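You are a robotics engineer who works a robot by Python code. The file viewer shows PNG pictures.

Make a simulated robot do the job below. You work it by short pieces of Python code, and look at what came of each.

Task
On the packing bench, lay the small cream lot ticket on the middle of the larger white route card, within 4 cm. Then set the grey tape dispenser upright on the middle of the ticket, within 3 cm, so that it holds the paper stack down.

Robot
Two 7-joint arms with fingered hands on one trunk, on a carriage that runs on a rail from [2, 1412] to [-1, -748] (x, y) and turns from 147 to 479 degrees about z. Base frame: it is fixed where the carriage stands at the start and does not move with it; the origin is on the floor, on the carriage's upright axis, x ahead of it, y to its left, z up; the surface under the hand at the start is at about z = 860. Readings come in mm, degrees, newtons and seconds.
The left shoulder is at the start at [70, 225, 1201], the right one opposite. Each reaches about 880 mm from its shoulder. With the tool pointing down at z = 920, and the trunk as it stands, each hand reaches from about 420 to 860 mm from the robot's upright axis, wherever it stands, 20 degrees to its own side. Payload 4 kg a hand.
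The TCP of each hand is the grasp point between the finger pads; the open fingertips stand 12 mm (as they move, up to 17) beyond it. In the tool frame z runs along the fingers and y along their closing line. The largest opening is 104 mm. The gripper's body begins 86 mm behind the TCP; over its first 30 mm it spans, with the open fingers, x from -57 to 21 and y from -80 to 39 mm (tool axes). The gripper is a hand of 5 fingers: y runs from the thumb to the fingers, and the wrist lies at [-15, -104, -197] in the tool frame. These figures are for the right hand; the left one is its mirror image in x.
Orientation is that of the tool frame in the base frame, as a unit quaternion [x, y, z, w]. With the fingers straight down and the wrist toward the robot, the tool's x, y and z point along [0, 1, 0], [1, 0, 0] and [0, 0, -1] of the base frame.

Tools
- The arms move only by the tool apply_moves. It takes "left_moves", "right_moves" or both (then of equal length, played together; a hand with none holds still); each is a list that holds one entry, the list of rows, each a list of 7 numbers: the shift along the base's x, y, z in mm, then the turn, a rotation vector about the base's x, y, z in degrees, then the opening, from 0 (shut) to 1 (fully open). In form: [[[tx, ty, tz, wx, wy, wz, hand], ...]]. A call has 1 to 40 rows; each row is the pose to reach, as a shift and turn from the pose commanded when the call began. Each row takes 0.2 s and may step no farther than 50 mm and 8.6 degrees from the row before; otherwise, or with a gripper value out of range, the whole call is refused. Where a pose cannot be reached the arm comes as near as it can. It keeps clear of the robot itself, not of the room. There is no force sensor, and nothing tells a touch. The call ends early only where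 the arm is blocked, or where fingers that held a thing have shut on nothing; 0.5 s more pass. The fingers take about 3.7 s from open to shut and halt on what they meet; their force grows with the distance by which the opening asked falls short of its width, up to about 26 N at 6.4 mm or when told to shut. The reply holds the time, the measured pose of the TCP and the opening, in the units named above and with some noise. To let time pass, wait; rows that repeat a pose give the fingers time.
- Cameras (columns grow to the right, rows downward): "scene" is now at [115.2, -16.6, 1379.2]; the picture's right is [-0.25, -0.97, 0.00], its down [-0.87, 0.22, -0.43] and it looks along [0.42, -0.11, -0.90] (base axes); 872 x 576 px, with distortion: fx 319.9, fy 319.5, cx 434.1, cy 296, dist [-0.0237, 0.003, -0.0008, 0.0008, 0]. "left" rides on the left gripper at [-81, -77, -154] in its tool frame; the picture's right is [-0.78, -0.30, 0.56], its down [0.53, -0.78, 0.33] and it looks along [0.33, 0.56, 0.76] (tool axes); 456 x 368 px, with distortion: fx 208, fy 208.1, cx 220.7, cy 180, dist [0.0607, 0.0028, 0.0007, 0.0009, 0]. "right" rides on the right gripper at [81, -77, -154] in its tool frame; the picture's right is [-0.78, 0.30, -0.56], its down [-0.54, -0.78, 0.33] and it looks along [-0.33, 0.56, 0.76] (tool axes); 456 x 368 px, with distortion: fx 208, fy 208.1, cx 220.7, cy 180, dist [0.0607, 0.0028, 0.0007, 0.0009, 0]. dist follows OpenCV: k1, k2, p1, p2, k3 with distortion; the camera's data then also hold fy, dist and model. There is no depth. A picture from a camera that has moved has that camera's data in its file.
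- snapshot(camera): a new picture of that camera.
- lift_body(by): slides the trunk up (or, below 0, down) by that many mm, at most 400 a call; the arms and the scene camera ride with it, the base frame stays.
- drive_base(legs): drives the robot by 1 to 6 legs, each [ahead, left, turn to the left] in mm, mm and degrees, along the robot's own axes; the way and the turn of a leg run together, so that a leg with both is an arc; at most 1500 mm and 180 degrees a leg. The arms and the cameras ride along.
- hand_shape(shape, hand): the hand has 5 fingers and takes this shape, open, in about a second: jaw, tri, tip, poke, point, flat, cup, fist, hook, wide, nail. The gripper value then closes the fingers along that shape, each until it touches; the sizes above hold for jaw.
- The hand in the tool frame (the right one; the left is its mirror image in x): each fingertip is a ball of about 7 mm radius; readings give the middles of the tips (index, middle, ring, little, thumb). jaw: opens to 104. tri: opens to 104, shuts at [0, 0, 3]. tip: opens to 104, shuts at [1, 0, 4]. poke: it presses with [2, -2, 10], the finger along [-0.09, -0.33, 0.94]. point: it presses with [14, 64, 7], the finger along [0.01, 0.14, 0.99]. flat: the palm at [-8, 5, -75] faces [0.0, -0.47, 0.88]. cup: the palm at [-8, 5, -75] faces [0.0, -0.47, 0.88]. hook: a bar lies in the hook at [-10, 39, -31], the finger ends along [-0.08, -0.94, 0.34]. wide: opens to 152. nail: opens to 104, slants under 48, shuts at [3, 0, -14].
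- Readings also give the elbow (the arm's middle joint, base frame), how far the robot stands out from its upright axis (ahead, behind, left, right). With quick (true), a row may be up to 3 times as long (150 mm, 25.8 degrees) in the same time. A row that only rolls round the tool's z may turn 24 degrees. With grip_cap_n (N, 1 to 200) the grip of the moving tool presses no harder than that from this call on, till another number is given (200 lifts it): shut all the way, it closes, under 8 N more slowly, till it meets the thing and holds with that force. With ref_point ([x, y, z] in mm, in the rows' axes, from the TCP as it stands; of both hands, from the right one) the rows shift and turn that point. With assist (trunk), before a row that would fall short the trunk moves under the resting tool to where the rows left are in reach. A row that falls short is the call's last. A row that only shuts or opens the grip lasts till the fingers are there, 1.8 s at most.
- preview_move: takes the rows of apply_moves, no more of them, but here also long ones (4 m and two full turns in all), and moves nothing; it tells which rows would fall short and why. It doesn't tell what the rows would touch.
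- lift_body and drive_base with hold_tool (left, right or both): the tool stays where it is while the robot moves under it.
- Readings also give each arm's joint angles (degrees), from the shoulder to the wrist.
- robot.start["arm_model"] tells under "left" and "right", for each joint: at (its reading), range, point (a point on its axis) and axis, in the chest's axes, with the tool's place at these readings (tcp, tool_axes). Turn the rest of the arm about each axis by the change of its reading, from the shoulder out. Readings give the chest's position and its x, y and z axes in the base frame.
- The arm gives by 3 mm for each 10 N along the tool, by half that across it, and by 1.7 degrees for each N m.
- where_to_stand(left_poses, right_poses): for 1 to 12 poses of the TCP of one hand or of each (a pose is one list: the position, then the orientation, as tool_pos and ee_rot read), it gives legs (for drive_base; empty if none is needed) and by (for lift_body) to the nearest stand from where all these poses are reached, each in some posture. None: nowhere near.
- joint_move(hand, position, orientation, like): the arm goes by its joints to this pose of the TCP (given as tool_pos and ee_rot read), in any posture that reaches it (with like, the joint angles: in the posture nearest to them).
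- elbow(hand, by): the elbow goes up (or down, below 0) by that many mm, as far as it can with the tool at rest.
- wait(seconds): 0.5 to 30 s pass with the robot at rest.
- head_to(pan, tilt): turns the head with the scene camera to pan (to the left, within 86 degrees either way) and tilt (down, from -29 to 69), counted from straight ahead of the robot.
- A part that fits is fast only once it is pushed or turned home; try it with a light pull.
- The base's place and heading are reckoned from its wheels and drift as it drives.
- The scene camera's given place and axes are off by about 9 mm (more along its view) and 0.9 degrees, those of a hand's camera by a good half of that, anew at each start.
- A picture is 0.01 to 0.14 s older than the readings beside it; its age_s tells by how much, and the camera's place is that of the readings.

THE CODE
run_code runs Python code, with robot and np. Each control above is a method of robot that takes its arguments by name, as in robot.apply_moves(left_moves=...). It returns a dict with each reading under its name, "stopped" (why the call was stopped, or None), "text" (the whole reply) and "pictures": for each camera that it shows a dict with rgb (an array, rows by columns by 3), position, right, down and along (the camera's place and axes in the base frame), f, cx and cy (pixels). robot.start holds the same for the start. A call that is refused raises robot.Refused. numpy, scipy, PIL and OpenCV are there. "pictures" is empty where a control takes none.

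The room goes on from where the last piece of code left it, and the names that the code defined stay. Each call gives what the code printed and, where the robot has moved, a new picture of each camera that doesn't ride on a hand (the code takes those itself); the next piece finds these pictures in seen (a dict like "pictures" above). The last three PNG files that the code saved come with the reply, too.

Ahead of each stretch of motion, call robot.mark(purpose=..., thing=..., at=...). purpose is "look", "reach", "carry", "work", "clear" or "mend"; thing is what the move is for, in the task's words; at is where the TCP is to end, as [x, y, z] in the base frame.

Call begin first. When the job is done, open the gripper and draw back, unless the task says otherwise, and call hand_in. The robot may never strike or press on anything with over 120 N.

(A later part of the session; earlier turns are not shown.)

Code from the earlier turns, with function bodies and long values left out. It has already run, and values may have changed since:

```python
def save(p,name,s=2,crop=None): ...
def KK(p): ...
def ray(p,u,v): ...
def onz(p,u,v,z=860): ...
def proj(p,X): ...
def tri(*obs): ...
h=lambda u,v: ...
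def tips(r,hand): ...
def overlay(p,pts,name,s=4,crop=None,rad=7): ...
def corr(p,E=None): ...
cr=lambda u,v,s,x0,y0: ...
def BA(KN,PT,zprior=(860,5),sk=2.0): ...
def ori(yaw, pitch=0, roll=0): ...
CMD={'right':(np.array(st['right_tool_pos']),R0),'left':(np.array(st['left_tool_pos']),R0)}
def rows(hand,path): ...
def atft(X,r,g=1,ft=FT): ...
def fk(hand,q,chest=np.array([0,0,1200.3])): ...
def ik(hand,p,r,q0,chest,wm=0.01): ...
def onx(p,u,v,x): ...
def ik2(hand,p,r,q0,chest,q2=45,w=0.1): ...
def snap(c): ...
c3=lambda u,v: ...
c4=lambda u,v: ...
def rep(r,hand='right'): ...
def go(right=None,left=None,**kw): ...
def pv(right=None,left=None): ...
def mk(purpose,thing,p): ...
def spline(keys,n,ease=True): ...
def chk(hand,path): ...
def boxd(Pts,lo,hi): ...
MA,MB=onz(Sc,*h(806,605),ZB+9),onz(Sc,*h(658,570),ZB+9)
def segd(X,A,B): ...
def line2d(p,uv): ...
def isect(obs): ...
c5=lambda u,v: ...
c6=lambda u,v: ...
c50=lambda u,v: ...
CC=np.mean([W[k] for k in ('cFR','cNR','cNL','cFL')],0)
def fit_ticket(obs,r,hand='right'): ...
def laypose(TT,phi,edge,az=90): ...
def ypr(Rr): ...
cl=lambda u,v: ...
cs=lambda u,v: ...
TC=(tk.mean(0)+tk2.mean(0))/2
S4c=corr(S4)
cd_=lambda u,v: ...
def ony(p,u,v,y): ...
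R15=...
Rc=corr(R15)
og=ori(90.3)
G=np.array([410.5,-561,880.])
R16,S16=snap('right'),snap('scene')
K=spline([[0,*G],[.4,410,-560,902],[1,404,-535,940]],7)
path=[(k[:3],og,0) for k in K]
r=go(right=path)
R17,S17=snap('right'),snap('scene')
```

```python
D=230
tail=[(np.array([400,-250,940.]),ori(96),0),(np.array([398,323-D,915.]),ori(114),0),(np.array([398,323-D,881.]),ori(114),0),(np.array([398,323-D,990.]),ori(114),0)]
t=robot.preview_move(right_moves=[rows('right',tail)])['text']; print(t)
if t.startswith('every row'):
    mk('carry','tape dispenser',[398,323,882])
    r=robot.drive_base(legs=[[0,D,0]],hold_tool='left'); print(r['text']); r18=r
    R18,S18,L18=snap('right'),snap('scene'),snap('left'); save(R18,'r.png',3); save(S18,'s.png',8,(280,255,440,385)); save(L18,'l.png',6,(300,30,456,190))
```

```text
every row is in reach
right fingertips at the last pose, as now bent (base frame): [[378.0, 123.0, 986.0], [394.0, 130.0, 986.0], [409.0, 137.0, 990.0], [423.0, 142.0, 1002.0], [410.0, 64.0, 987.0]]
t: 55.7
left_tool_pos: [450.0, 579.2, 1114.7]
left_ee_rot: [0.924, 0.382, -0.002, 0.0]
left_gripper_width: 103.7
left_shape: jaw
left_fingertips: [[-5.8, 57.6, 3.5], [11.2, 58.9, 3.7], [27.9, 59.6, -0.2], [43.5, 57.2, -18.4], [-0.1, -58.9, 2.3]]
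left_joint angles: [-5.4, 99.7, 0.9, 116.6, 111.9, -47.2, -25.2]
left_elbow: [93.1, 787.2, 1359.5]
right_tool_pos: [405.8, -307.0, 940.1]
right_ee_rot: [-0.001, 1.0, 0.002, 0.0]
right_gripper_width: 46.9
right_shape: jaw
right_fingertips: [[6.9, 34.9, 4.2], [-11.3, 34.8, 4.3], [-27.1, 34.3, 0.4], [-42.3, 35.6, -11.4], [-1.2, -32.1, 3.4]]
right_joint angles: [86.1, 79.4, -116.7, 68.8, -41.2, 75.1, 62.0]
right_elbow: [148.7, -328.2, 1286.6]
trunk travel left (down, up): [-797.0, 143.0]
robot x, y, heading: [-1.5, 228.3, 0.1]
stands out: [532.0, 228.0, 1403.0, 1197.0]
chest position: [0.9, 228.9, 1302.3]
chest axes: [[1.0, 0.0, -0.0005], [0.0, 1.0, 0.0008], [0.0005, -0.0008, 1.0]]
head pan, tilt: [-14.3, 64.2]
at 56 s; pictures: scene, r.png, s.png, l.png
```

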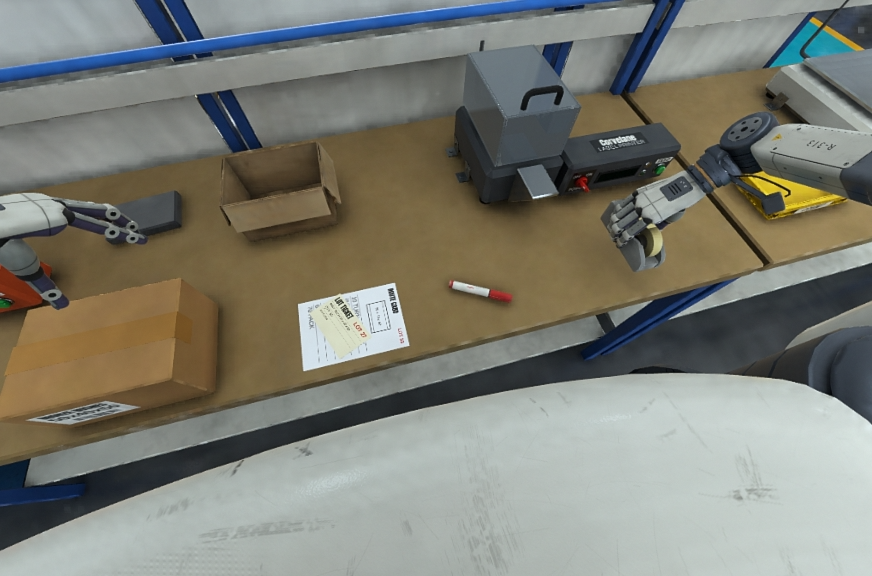

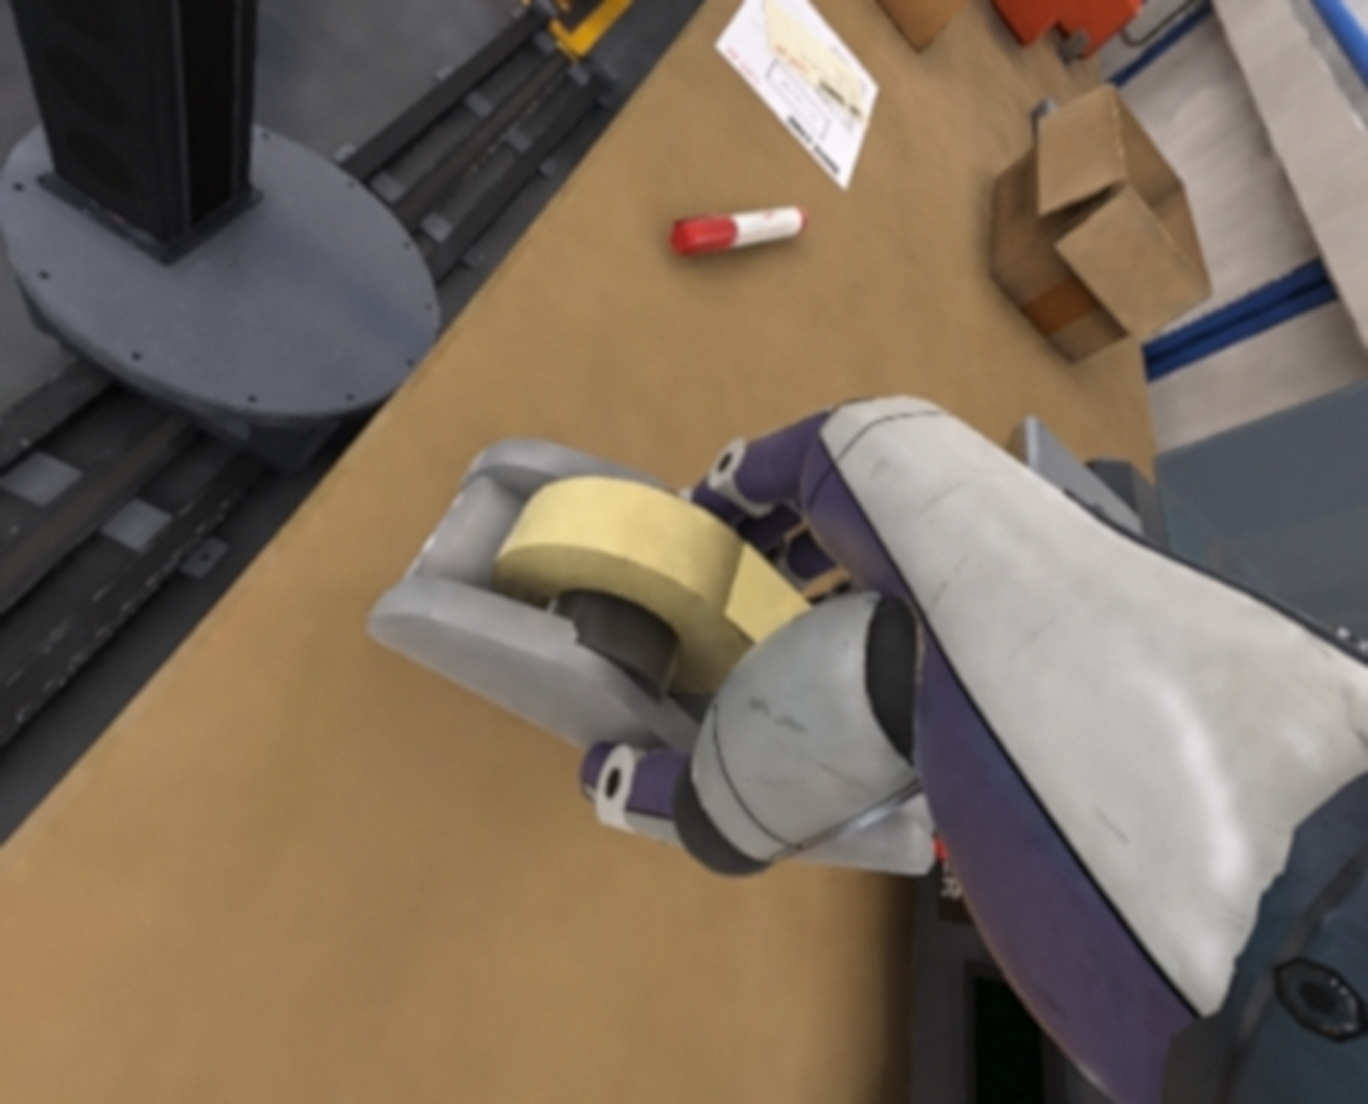

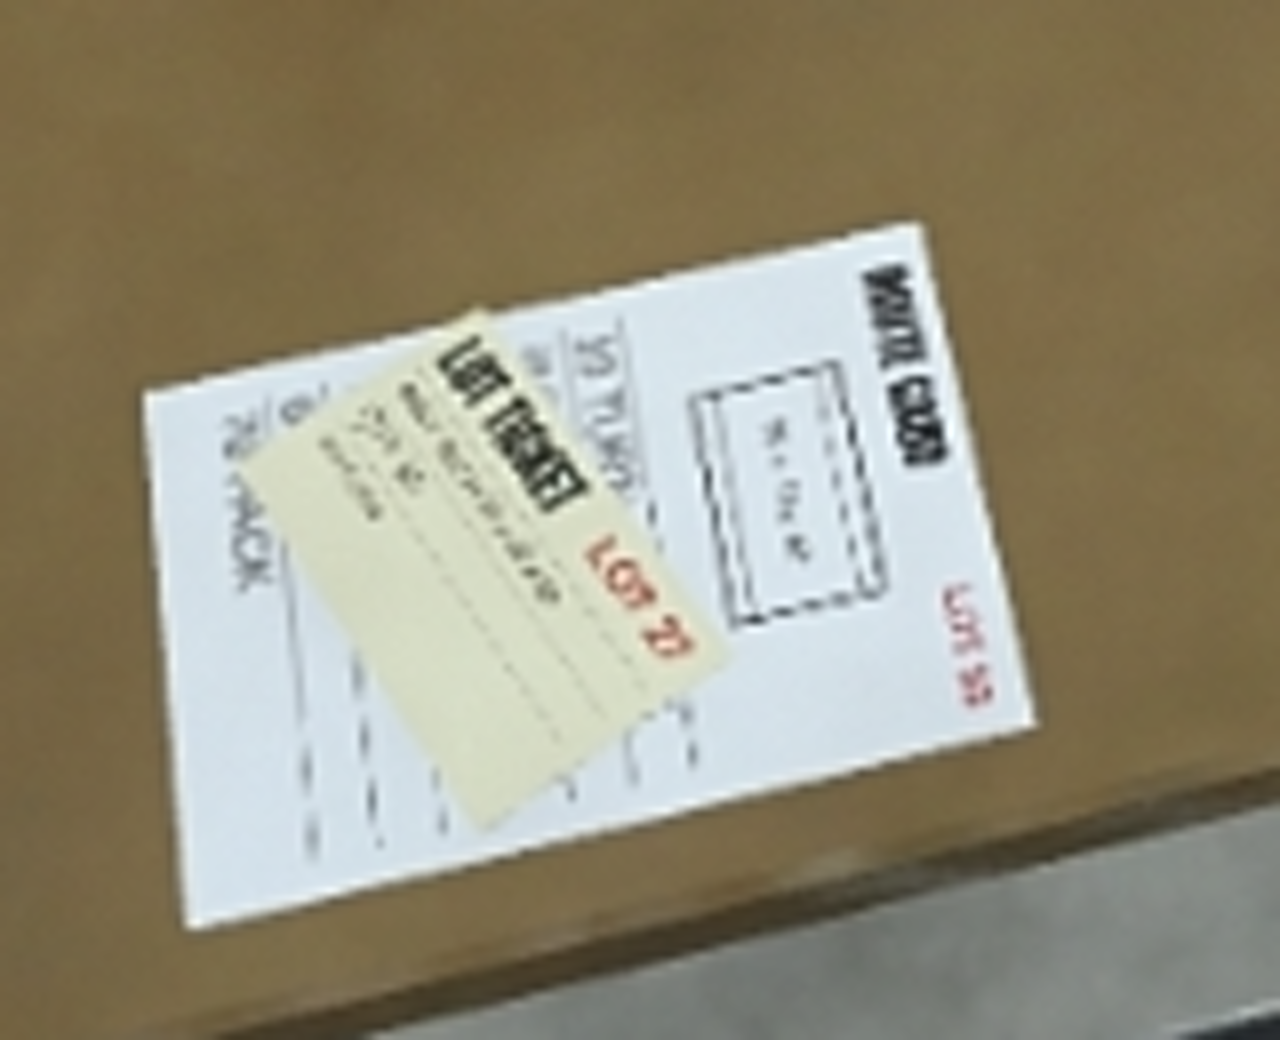

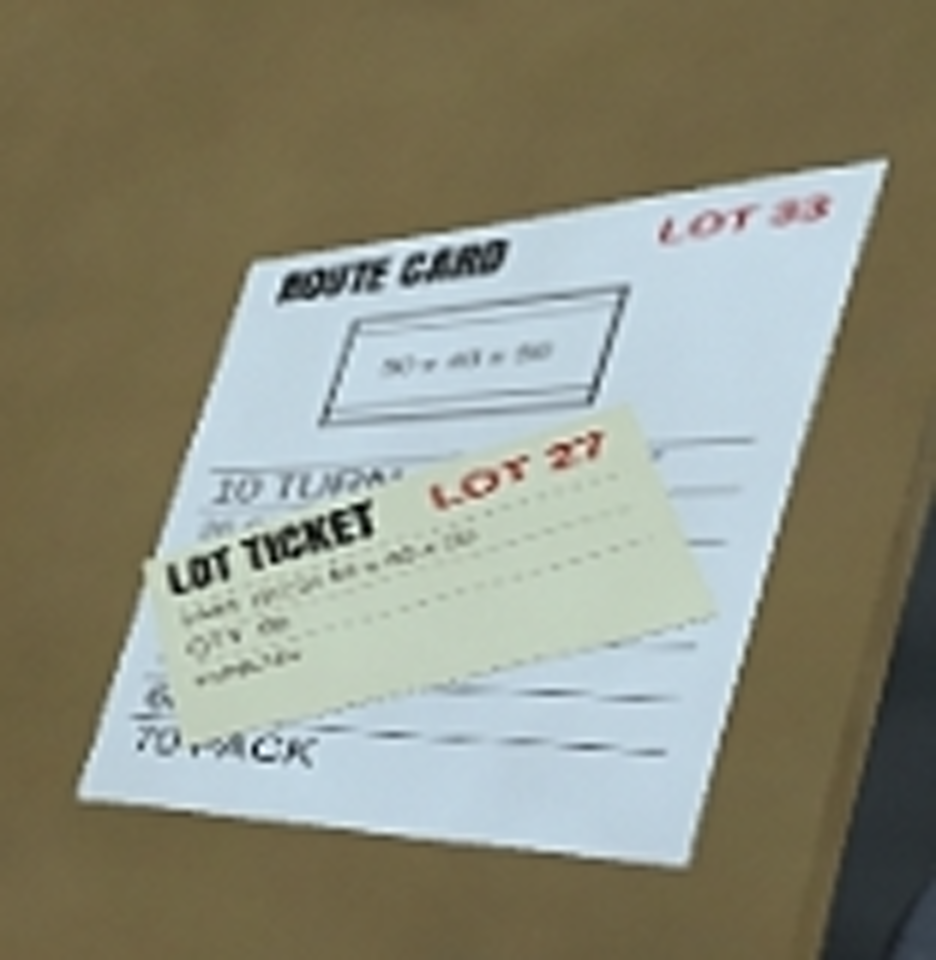

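```python
Sc=corr(S18); c8=lambda u,v:cr(u,v,8,280,255)
tk=np.array([onz(Sc,*c8(*q),861) for q in [(477,305),(737,661),(484,834),(236,465)]]); cd=np.array([onz(Sc,*c8(*q),860.5) for q in [(920,220),(1040,725),(187,932),(142,392)]])
print(tk,tk.mean(0),cd.mean(0)); TC=(TC+tk.mean(0))/2
CMD['right']=(np.array([405.3,-306.3,940.]),og)
of=ori(114); F=TC-of.apply([-6.8,1,0]); F[2]=881; print(F)
K=spline([[0,*CMD['right'][0],90.3],[.25,398,-140,944,94],[.6,398,100,942,105],[.88,F[0],F[1]-22,922,113.5],[1,F[0],F[1],895,114]],22)
path=[(k[:3],ori(k[3]),0) for k in K]; chk('right',path)
t=robot.preview_move(right_moves=[rows('right',path+[(F,of,0),(F+[0,0,100],of,0)])])['text']; print(t)
if t.startswith('every row'):
    mk('carry','tape dispenser',F); r=go(right=path); r19=r
    R19,S19,L19=snap('right'),snap('scene'),snap('left'); save(R19,'r.png',3); save(S19,'s.png',8,(280,255,440,385)); save(L19,'l.png',6,(300,30,456,190))
```

```text
[[477.8 317.5 861. ]
 [360.7 267.1 861. ]
 [332.2 334.8 861. ]
 [446.6 384.8 861. ]] [404.3 326.1 861. ] [399.9 302.1 860.5]
[398.7 322.4 881. ]
rows 22 max step [46.  2.]
every row is in reach
right fingertips at the last pose, as now bent (base frame): [[378.0, 352.0, 978.0], [394.0, 359.0, 978.0], [409.0, 365.0, 982.0], [423.0, 372.0, 994.0], [412.0, 293.0, 978.0]]
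stopped None t 60.4 pos [398.6, 323.2, 895.9] err [-0.1  0.8  0.9] roterr [-0.1 -0.  -0.3] w 46.5
 tips [[6.2, 34.1, 4.6], [-11.3, 33.9, 4.4], [-28.0, 33.8, 0.2], [-43.5, 33.6, -11.9], [0.6, -33.8, 3.3]]
 base [[379.2, 351.9, 891.2], [395.4, 358.8, 891.4], [410.7, 365.4, 895.6], [425.0, 371.5, 907.7], [411.6, 292.0, 892.7]]
 q [81.2, 11.6, -115.3, 90.7, -68.0, 34.6, 127.7] elbow [402.4, -45.0, 1241.9] chest [1.9, 228.5, 1300.3]
at 60 s; pictures: scene, r.png, s.png, l.png
```

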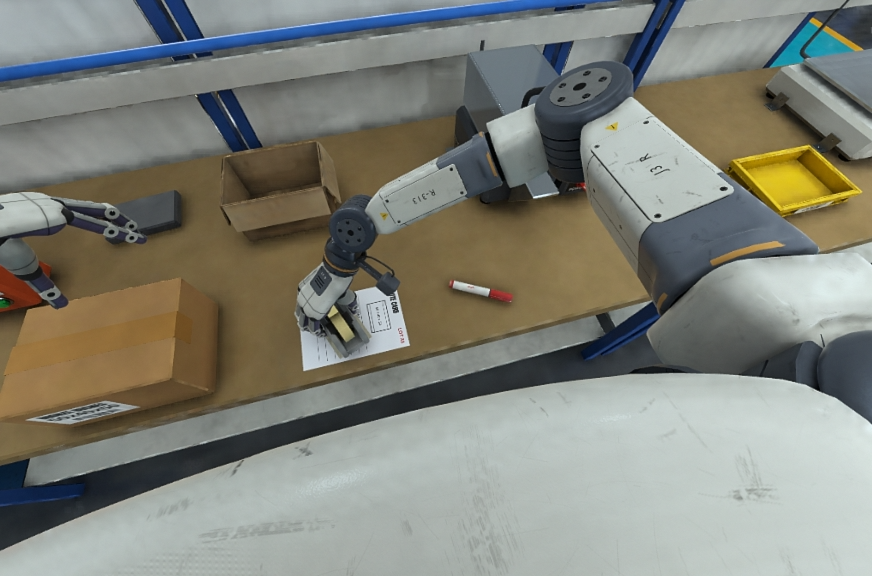

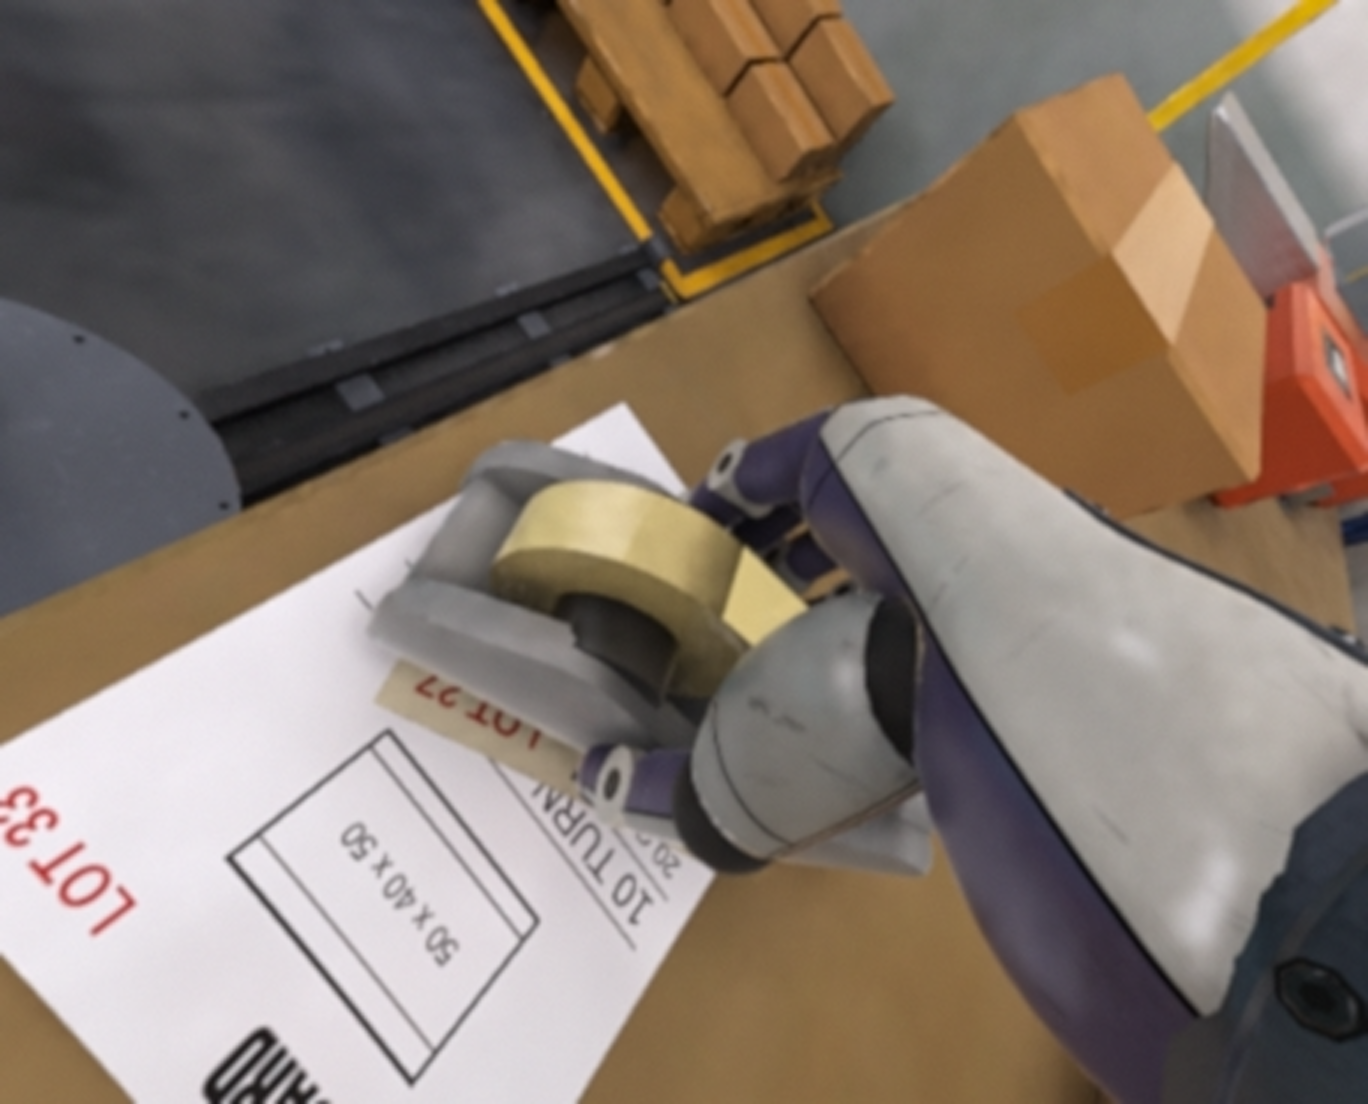

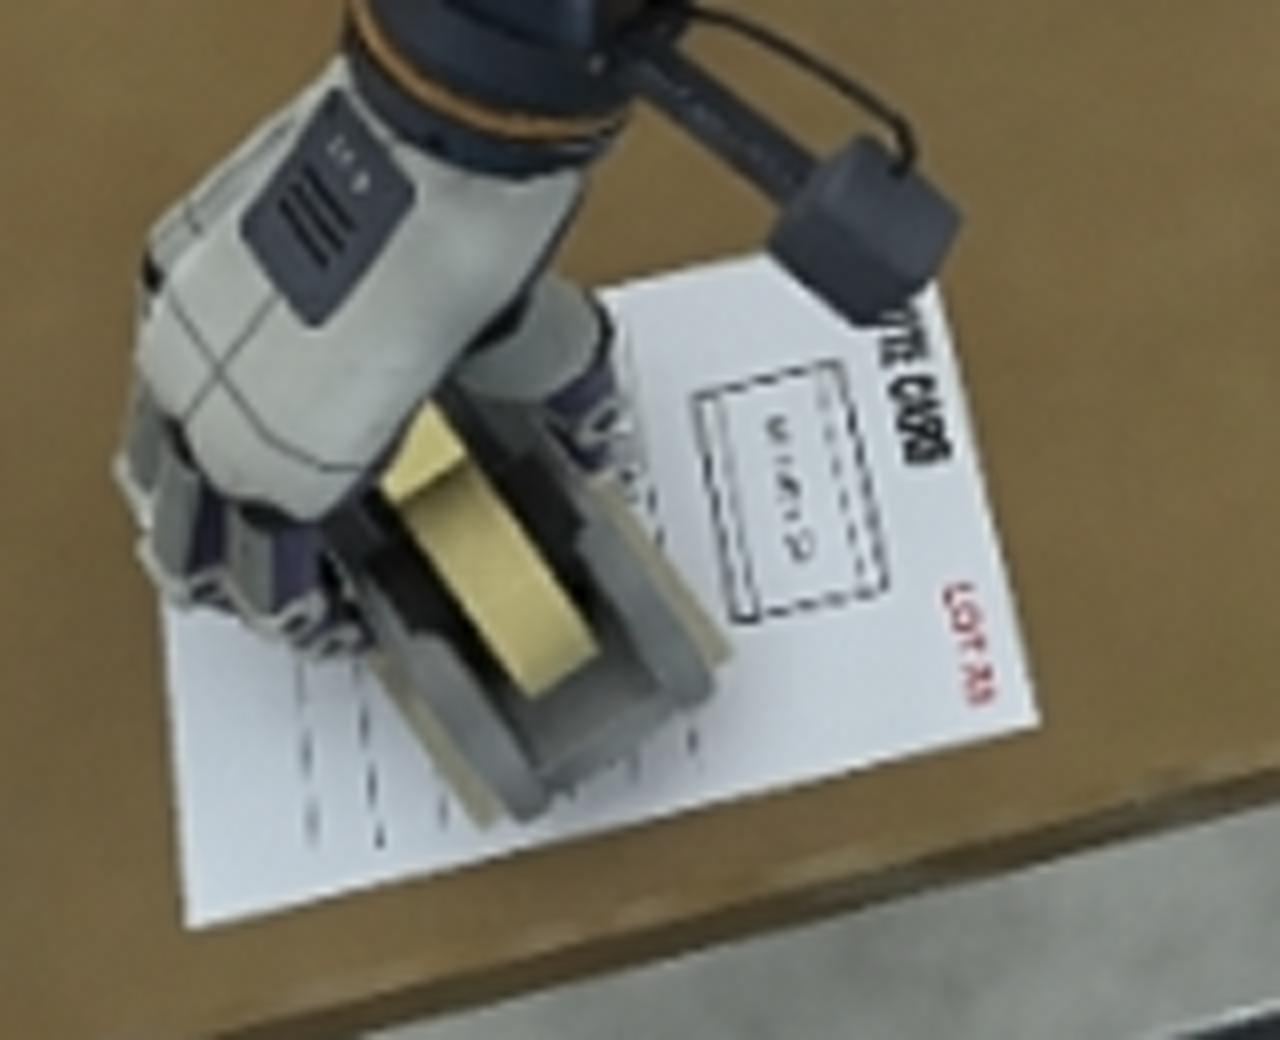

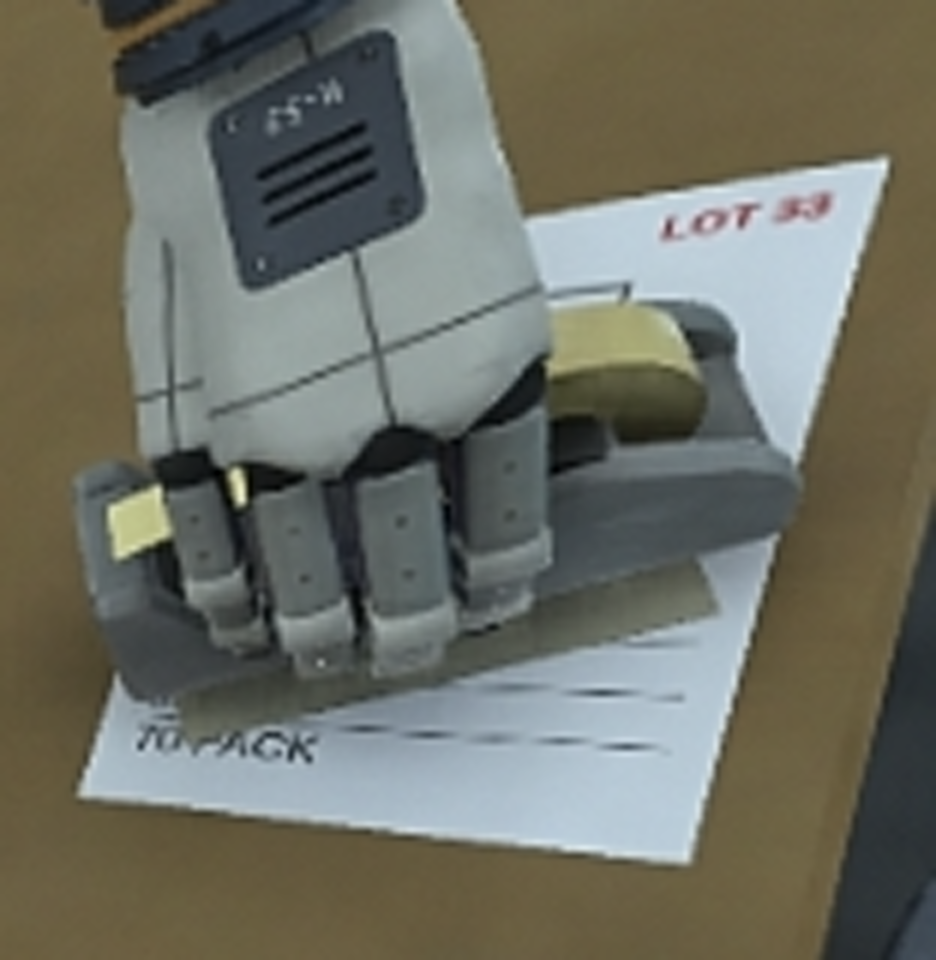

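```python
path=[(np.array([F[0],F[1],z]),of,0) for z in (891,886.5,883.3,881.3,880.0)]
mk('carry','tape dispenser',path[-1][0]); r=go(right=path)
R20,L20=snap('right'),snap('left'); save(R20,'r.png',3); save(L20,'l.png',6,(300,30,456,190))
```

```text
stopped None t 61.6 pos [398.0, 322.3, 880.7] err [-0.7 -0.1  0.7] roterr [-0.1 -0.  -0.3] w 46.5
 tips [[6.2, 34.1, 4.6], [-11.3, 33.9, 4.4], [-28.0, 33.8, 0.2], [-43.5, 33.6, -11.9], [0.6, -33.8, 3.3]]
 base [[378.6, 351.0, 876.0], [394.8, 357.9, 876.2], [410.1, 364.5, 880.4], [424.4, 370.6, 892.5], [411.0, 291.1, 877.5]]
 q [79.4, 11.2, -115.8, 89.1, -68.3, 34.0, 126.4] elbow [400.1, -46.1, 1234.5] chest [1.6, 228.4, 1300.4]
at 62 s; pictures: scene, r.png, l.png
```

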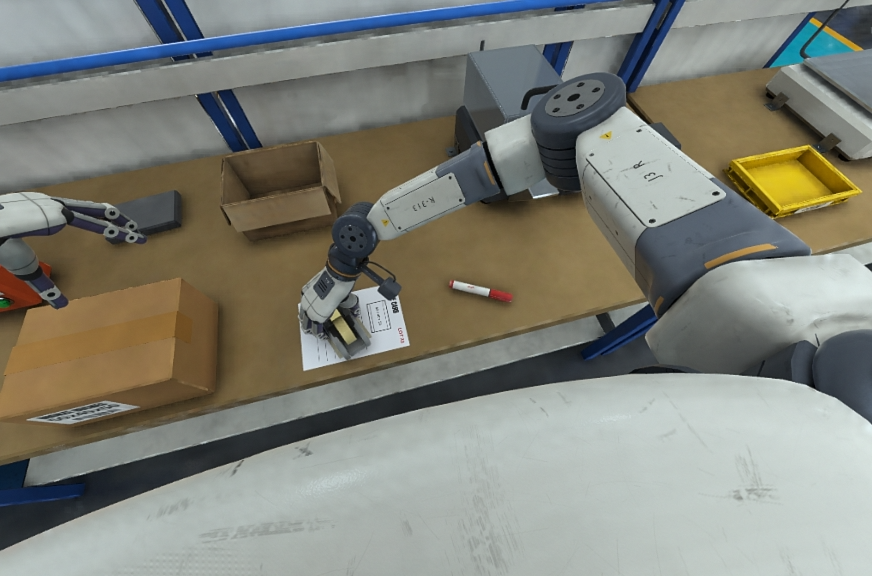

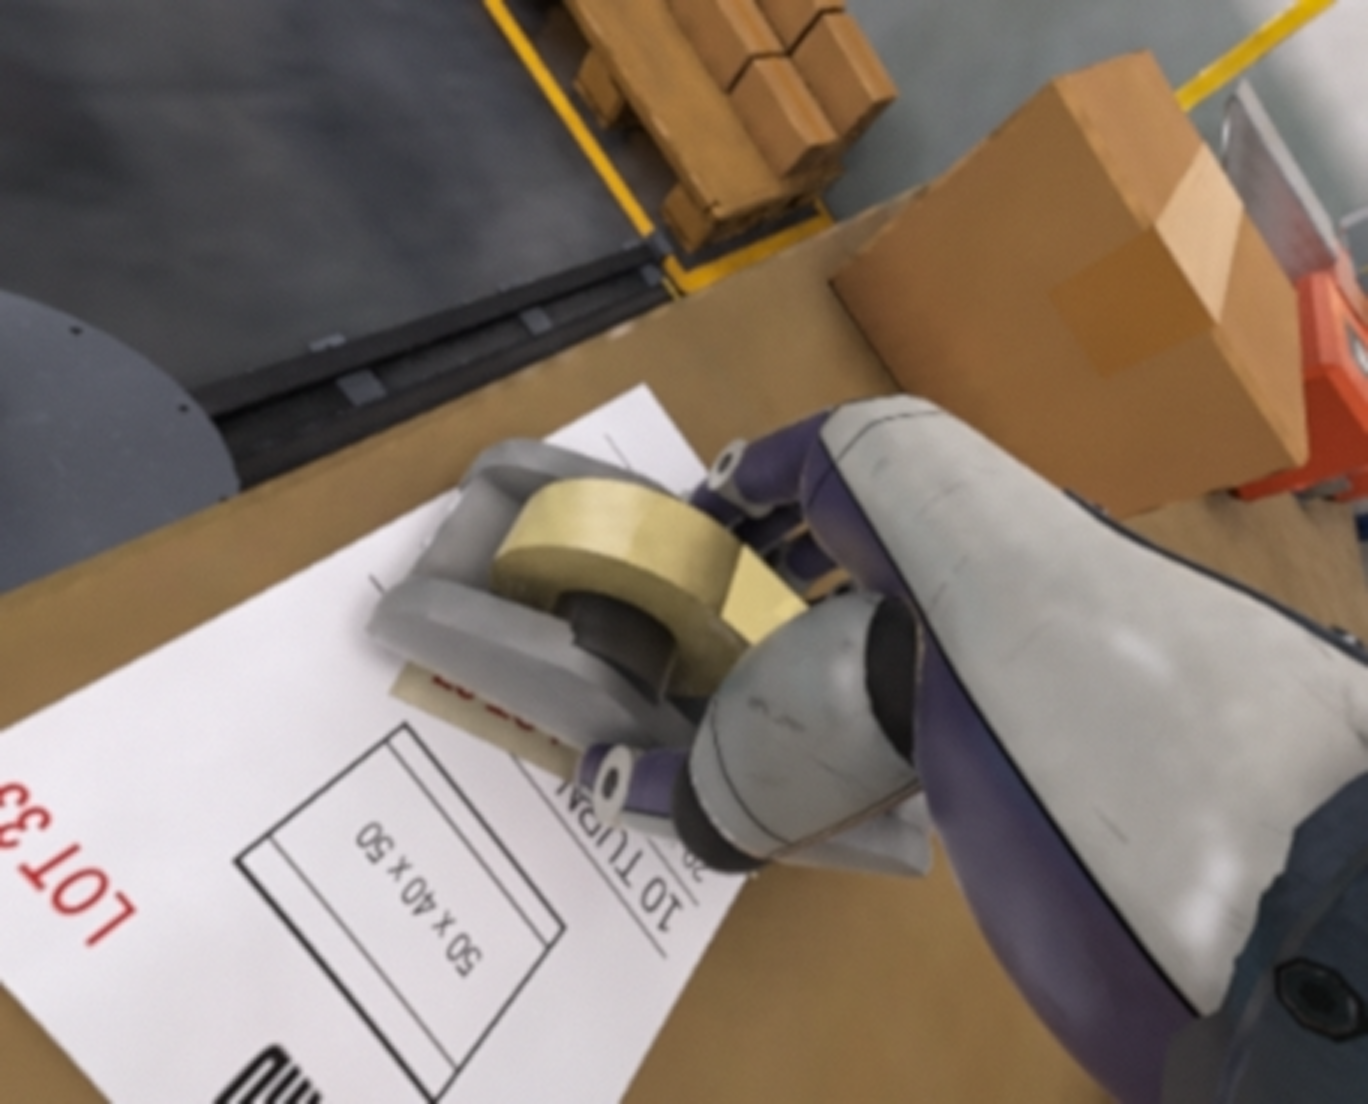

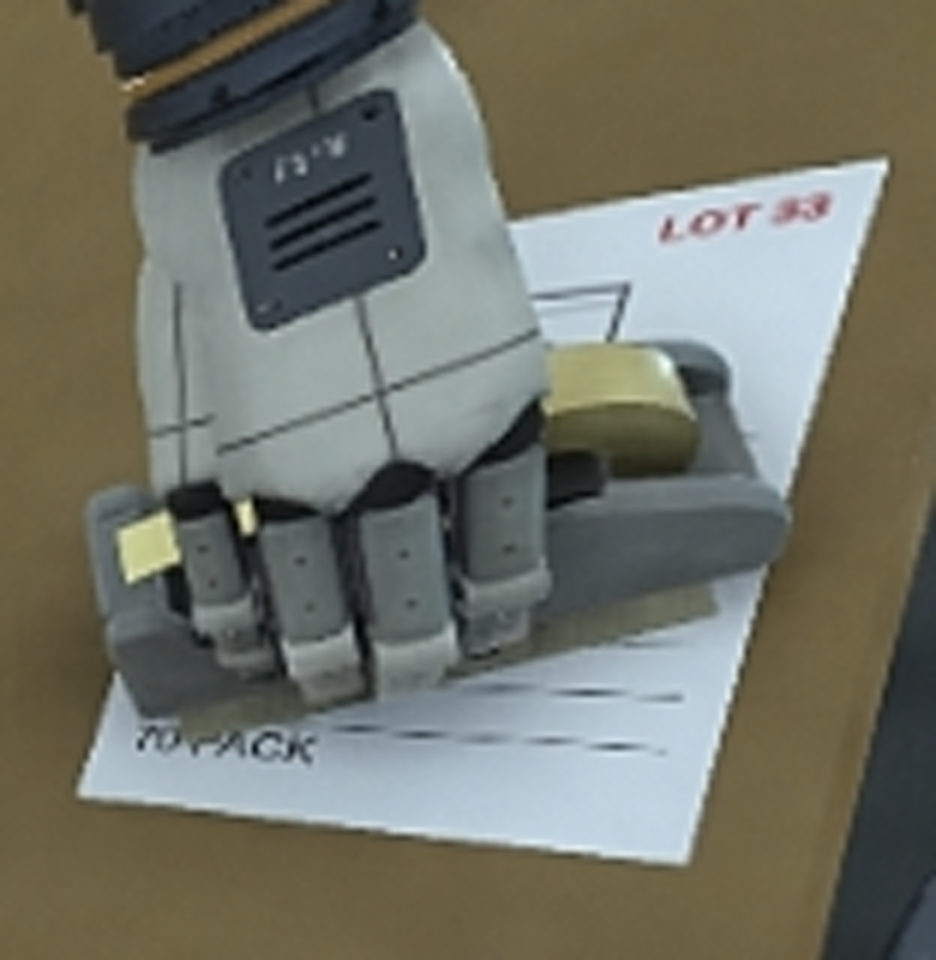

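```python
p0=CMD['right'][0]
K=spline([[0,*p0,114,.76],[.45,p0[0],p0[1],958,114,.9],[.7,p0[0],p0[1]-35,1000,110,.9],[1,395,190,1020,100,.9]],12)
path=[(p0,of,.76)]+[(k[:3],ori(k[3]),k[4]) for k in K]; chk('right',path)
t=robot.preview_move(right_moves=[rows('right',path)])['text']; print(t)
if t.startswith('every row'):
    mk('clear','tape dispenser',path[-1][0]); r=go(right=path)
    R21,S21,L21=snap('right'),snap('scene'),snap('left'); save(R21,'r.png',3); save(S21,'s.png',8,(280,255,440,385)); save(L21,'l.png',6,(300,30,456,190))
```

```text
rows 13 max step [27.4  2.7]
every row is in reach
right fingertips at the last pose, as now bent (base frame): [[383.0, 222.0, 1017.0], [399.0, 225.0, 1017.0], [416.0, 228.0, 1021.0], [431.0, 231.0, 1033.0], [400.0, 157.0, 1017.0]]
stopped None t 65.4 pos [393.7, 188.8, 1020.9] err [-1.3 -1.2  0.9] roterr [ 0.1 -0.1  0.1] w 89.2
 tips [[6.1, 54.8, 3.5], [-10.9, 53.3, 4.4], [-28.1, 54.6, 0.0], [-42.6, 54.1, -17.0], [-0.3, -54.2, 1.7]]
 base [[378.1, 241.7, 1017.5], [395.1, 243.2, 1016.6], [411.8, 247.5, 1021.1], [426.1, 249.5, 1038.1], [403.5, 135.5, 1019.1]]
 q [101.4, 38.4, -118.8, 117.7, -67.7, 34.3, 141.1] elbow [346.4, -192.2, 1344.5] chest [0.3, 227.7, 1299.2]
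at 65 s; pictures: scene, r.png, s.png, l.png
```

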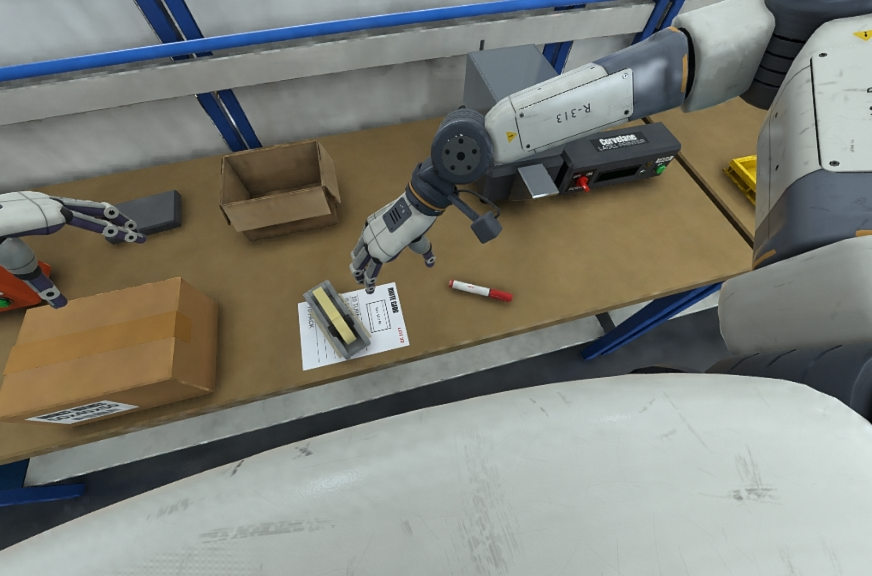

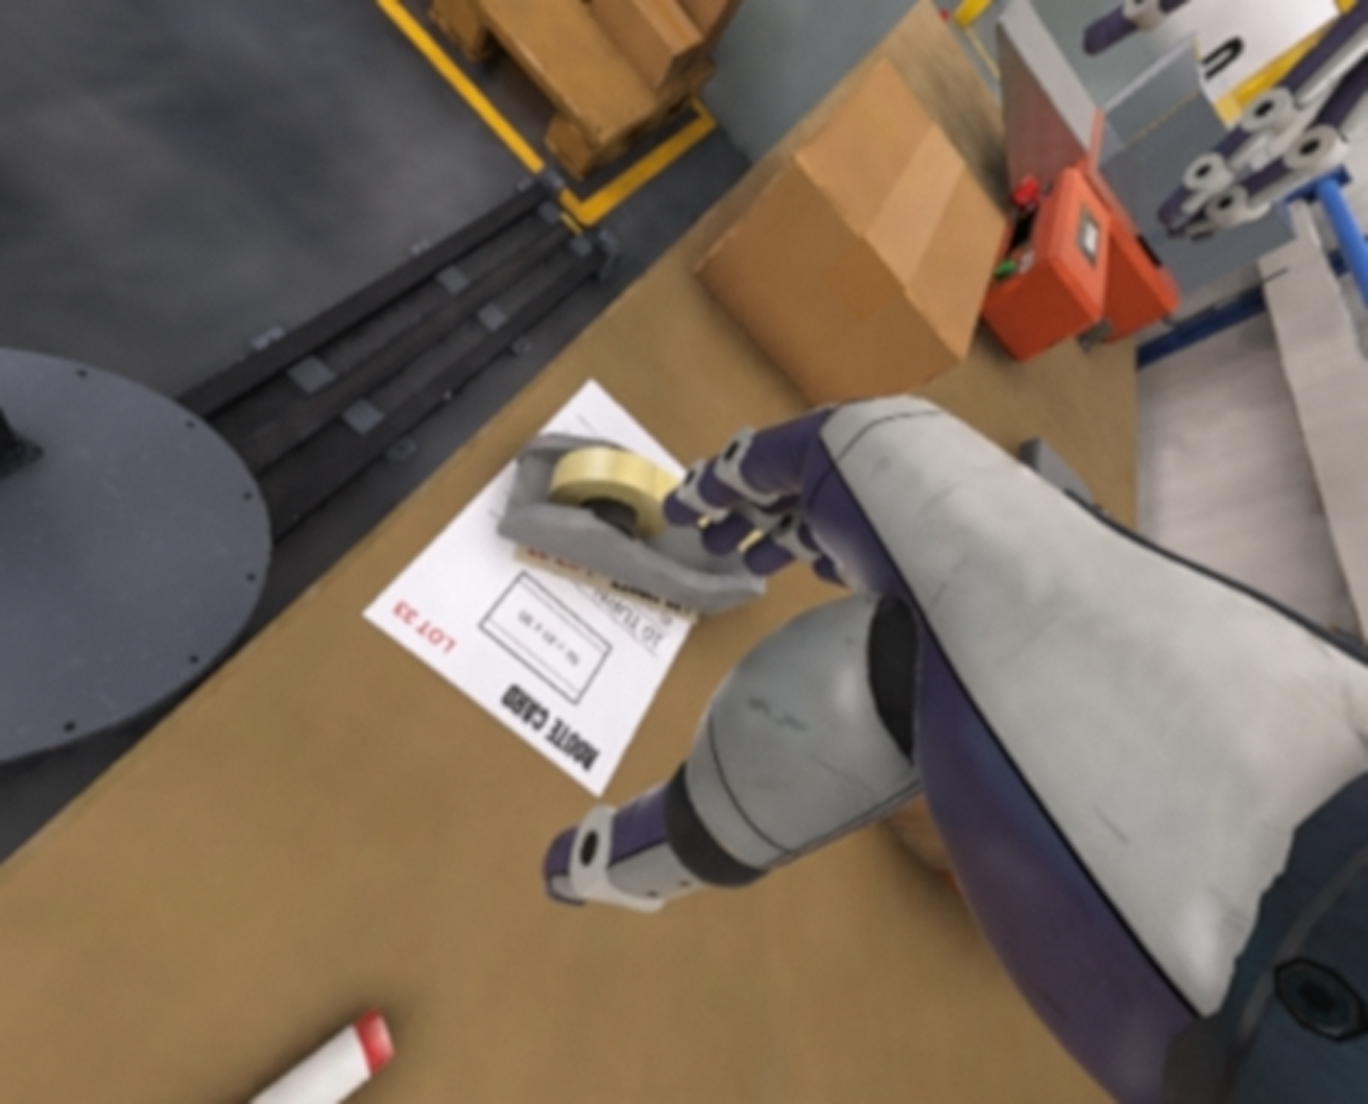

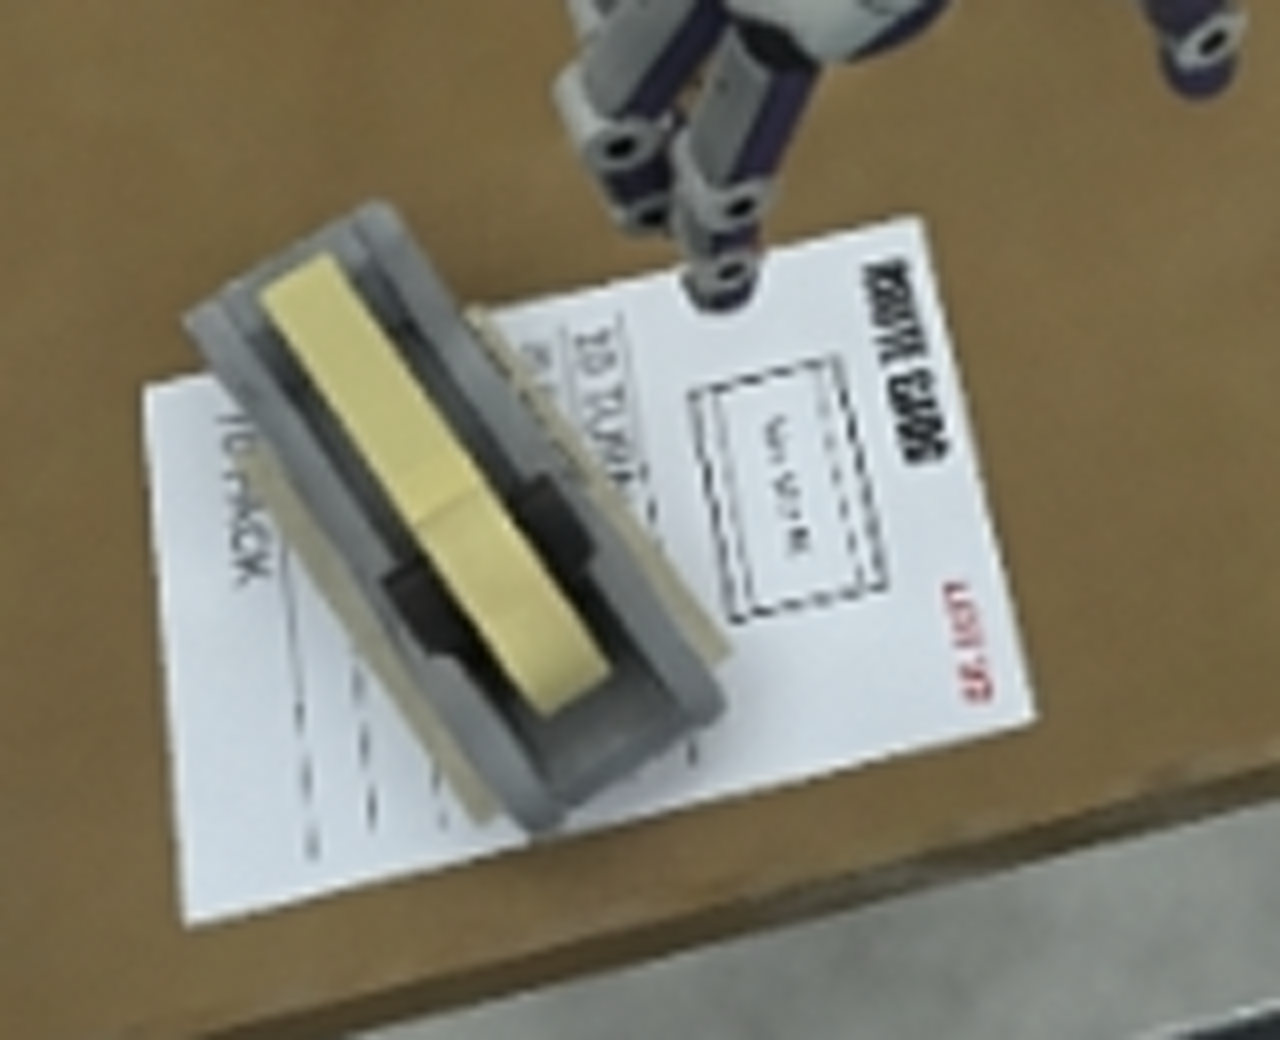

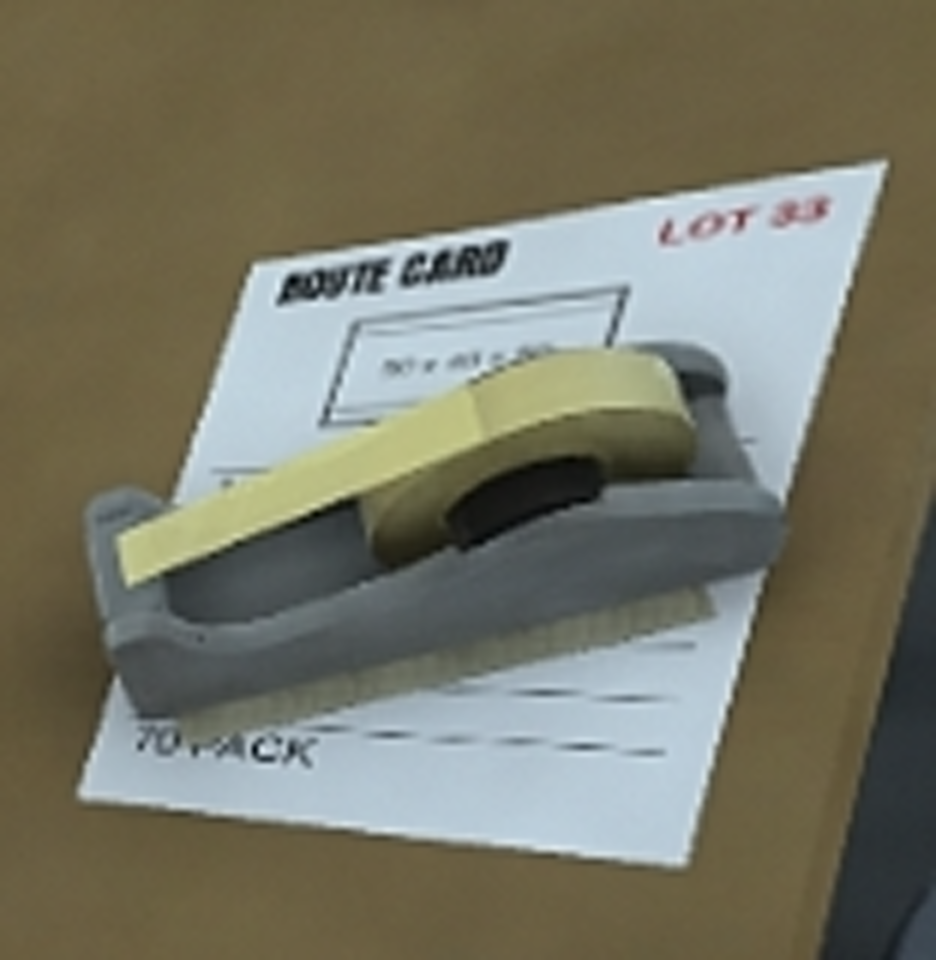

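```python
Sc,Lc,Rc=corr(S21),corr(L21),corr(R21)
tk=np.array([onz(Sc,*c8(*q),861) for q in [(477,302),(735,657),(482,829),(236,462)]]).mean(0); cd=np.array([onz(Sc,*c8(*q),860.5) for q in [(919,215),(1039,720),(185,927),(141,386)]]).mean(0)
dc=np.mean([onz(Lc,*cl(136,720),862),onz(Lc,*cl(770,568),862),onz(Rc,*c3(497,535),862),onz(Rc,*c3(712,615),862)],0)
print('ticket-card',np.linalg.norm((tk-cd)[:2]),'dispenser-ticket',np.linalg.norm((dc-tk)[:2]),'card shift',np.linalg.norm((cd-CC)[:2]))
print('marker',onz(Sc,512,297.5,869.3)-MA,onz(Sc,449,283.5,869.3)-MB)
```

```text
ticket-card 24.238385617549767 dispenser-ticket 2.6641727493574168 card shift 1.7794170586240163
marker [0.3 0.6 0. ] [-1.  -1.1  0. ]
at 65 s; pictures: none, as the robot has not moved
```

Request:
hand_in()

```text
Handed in.
```

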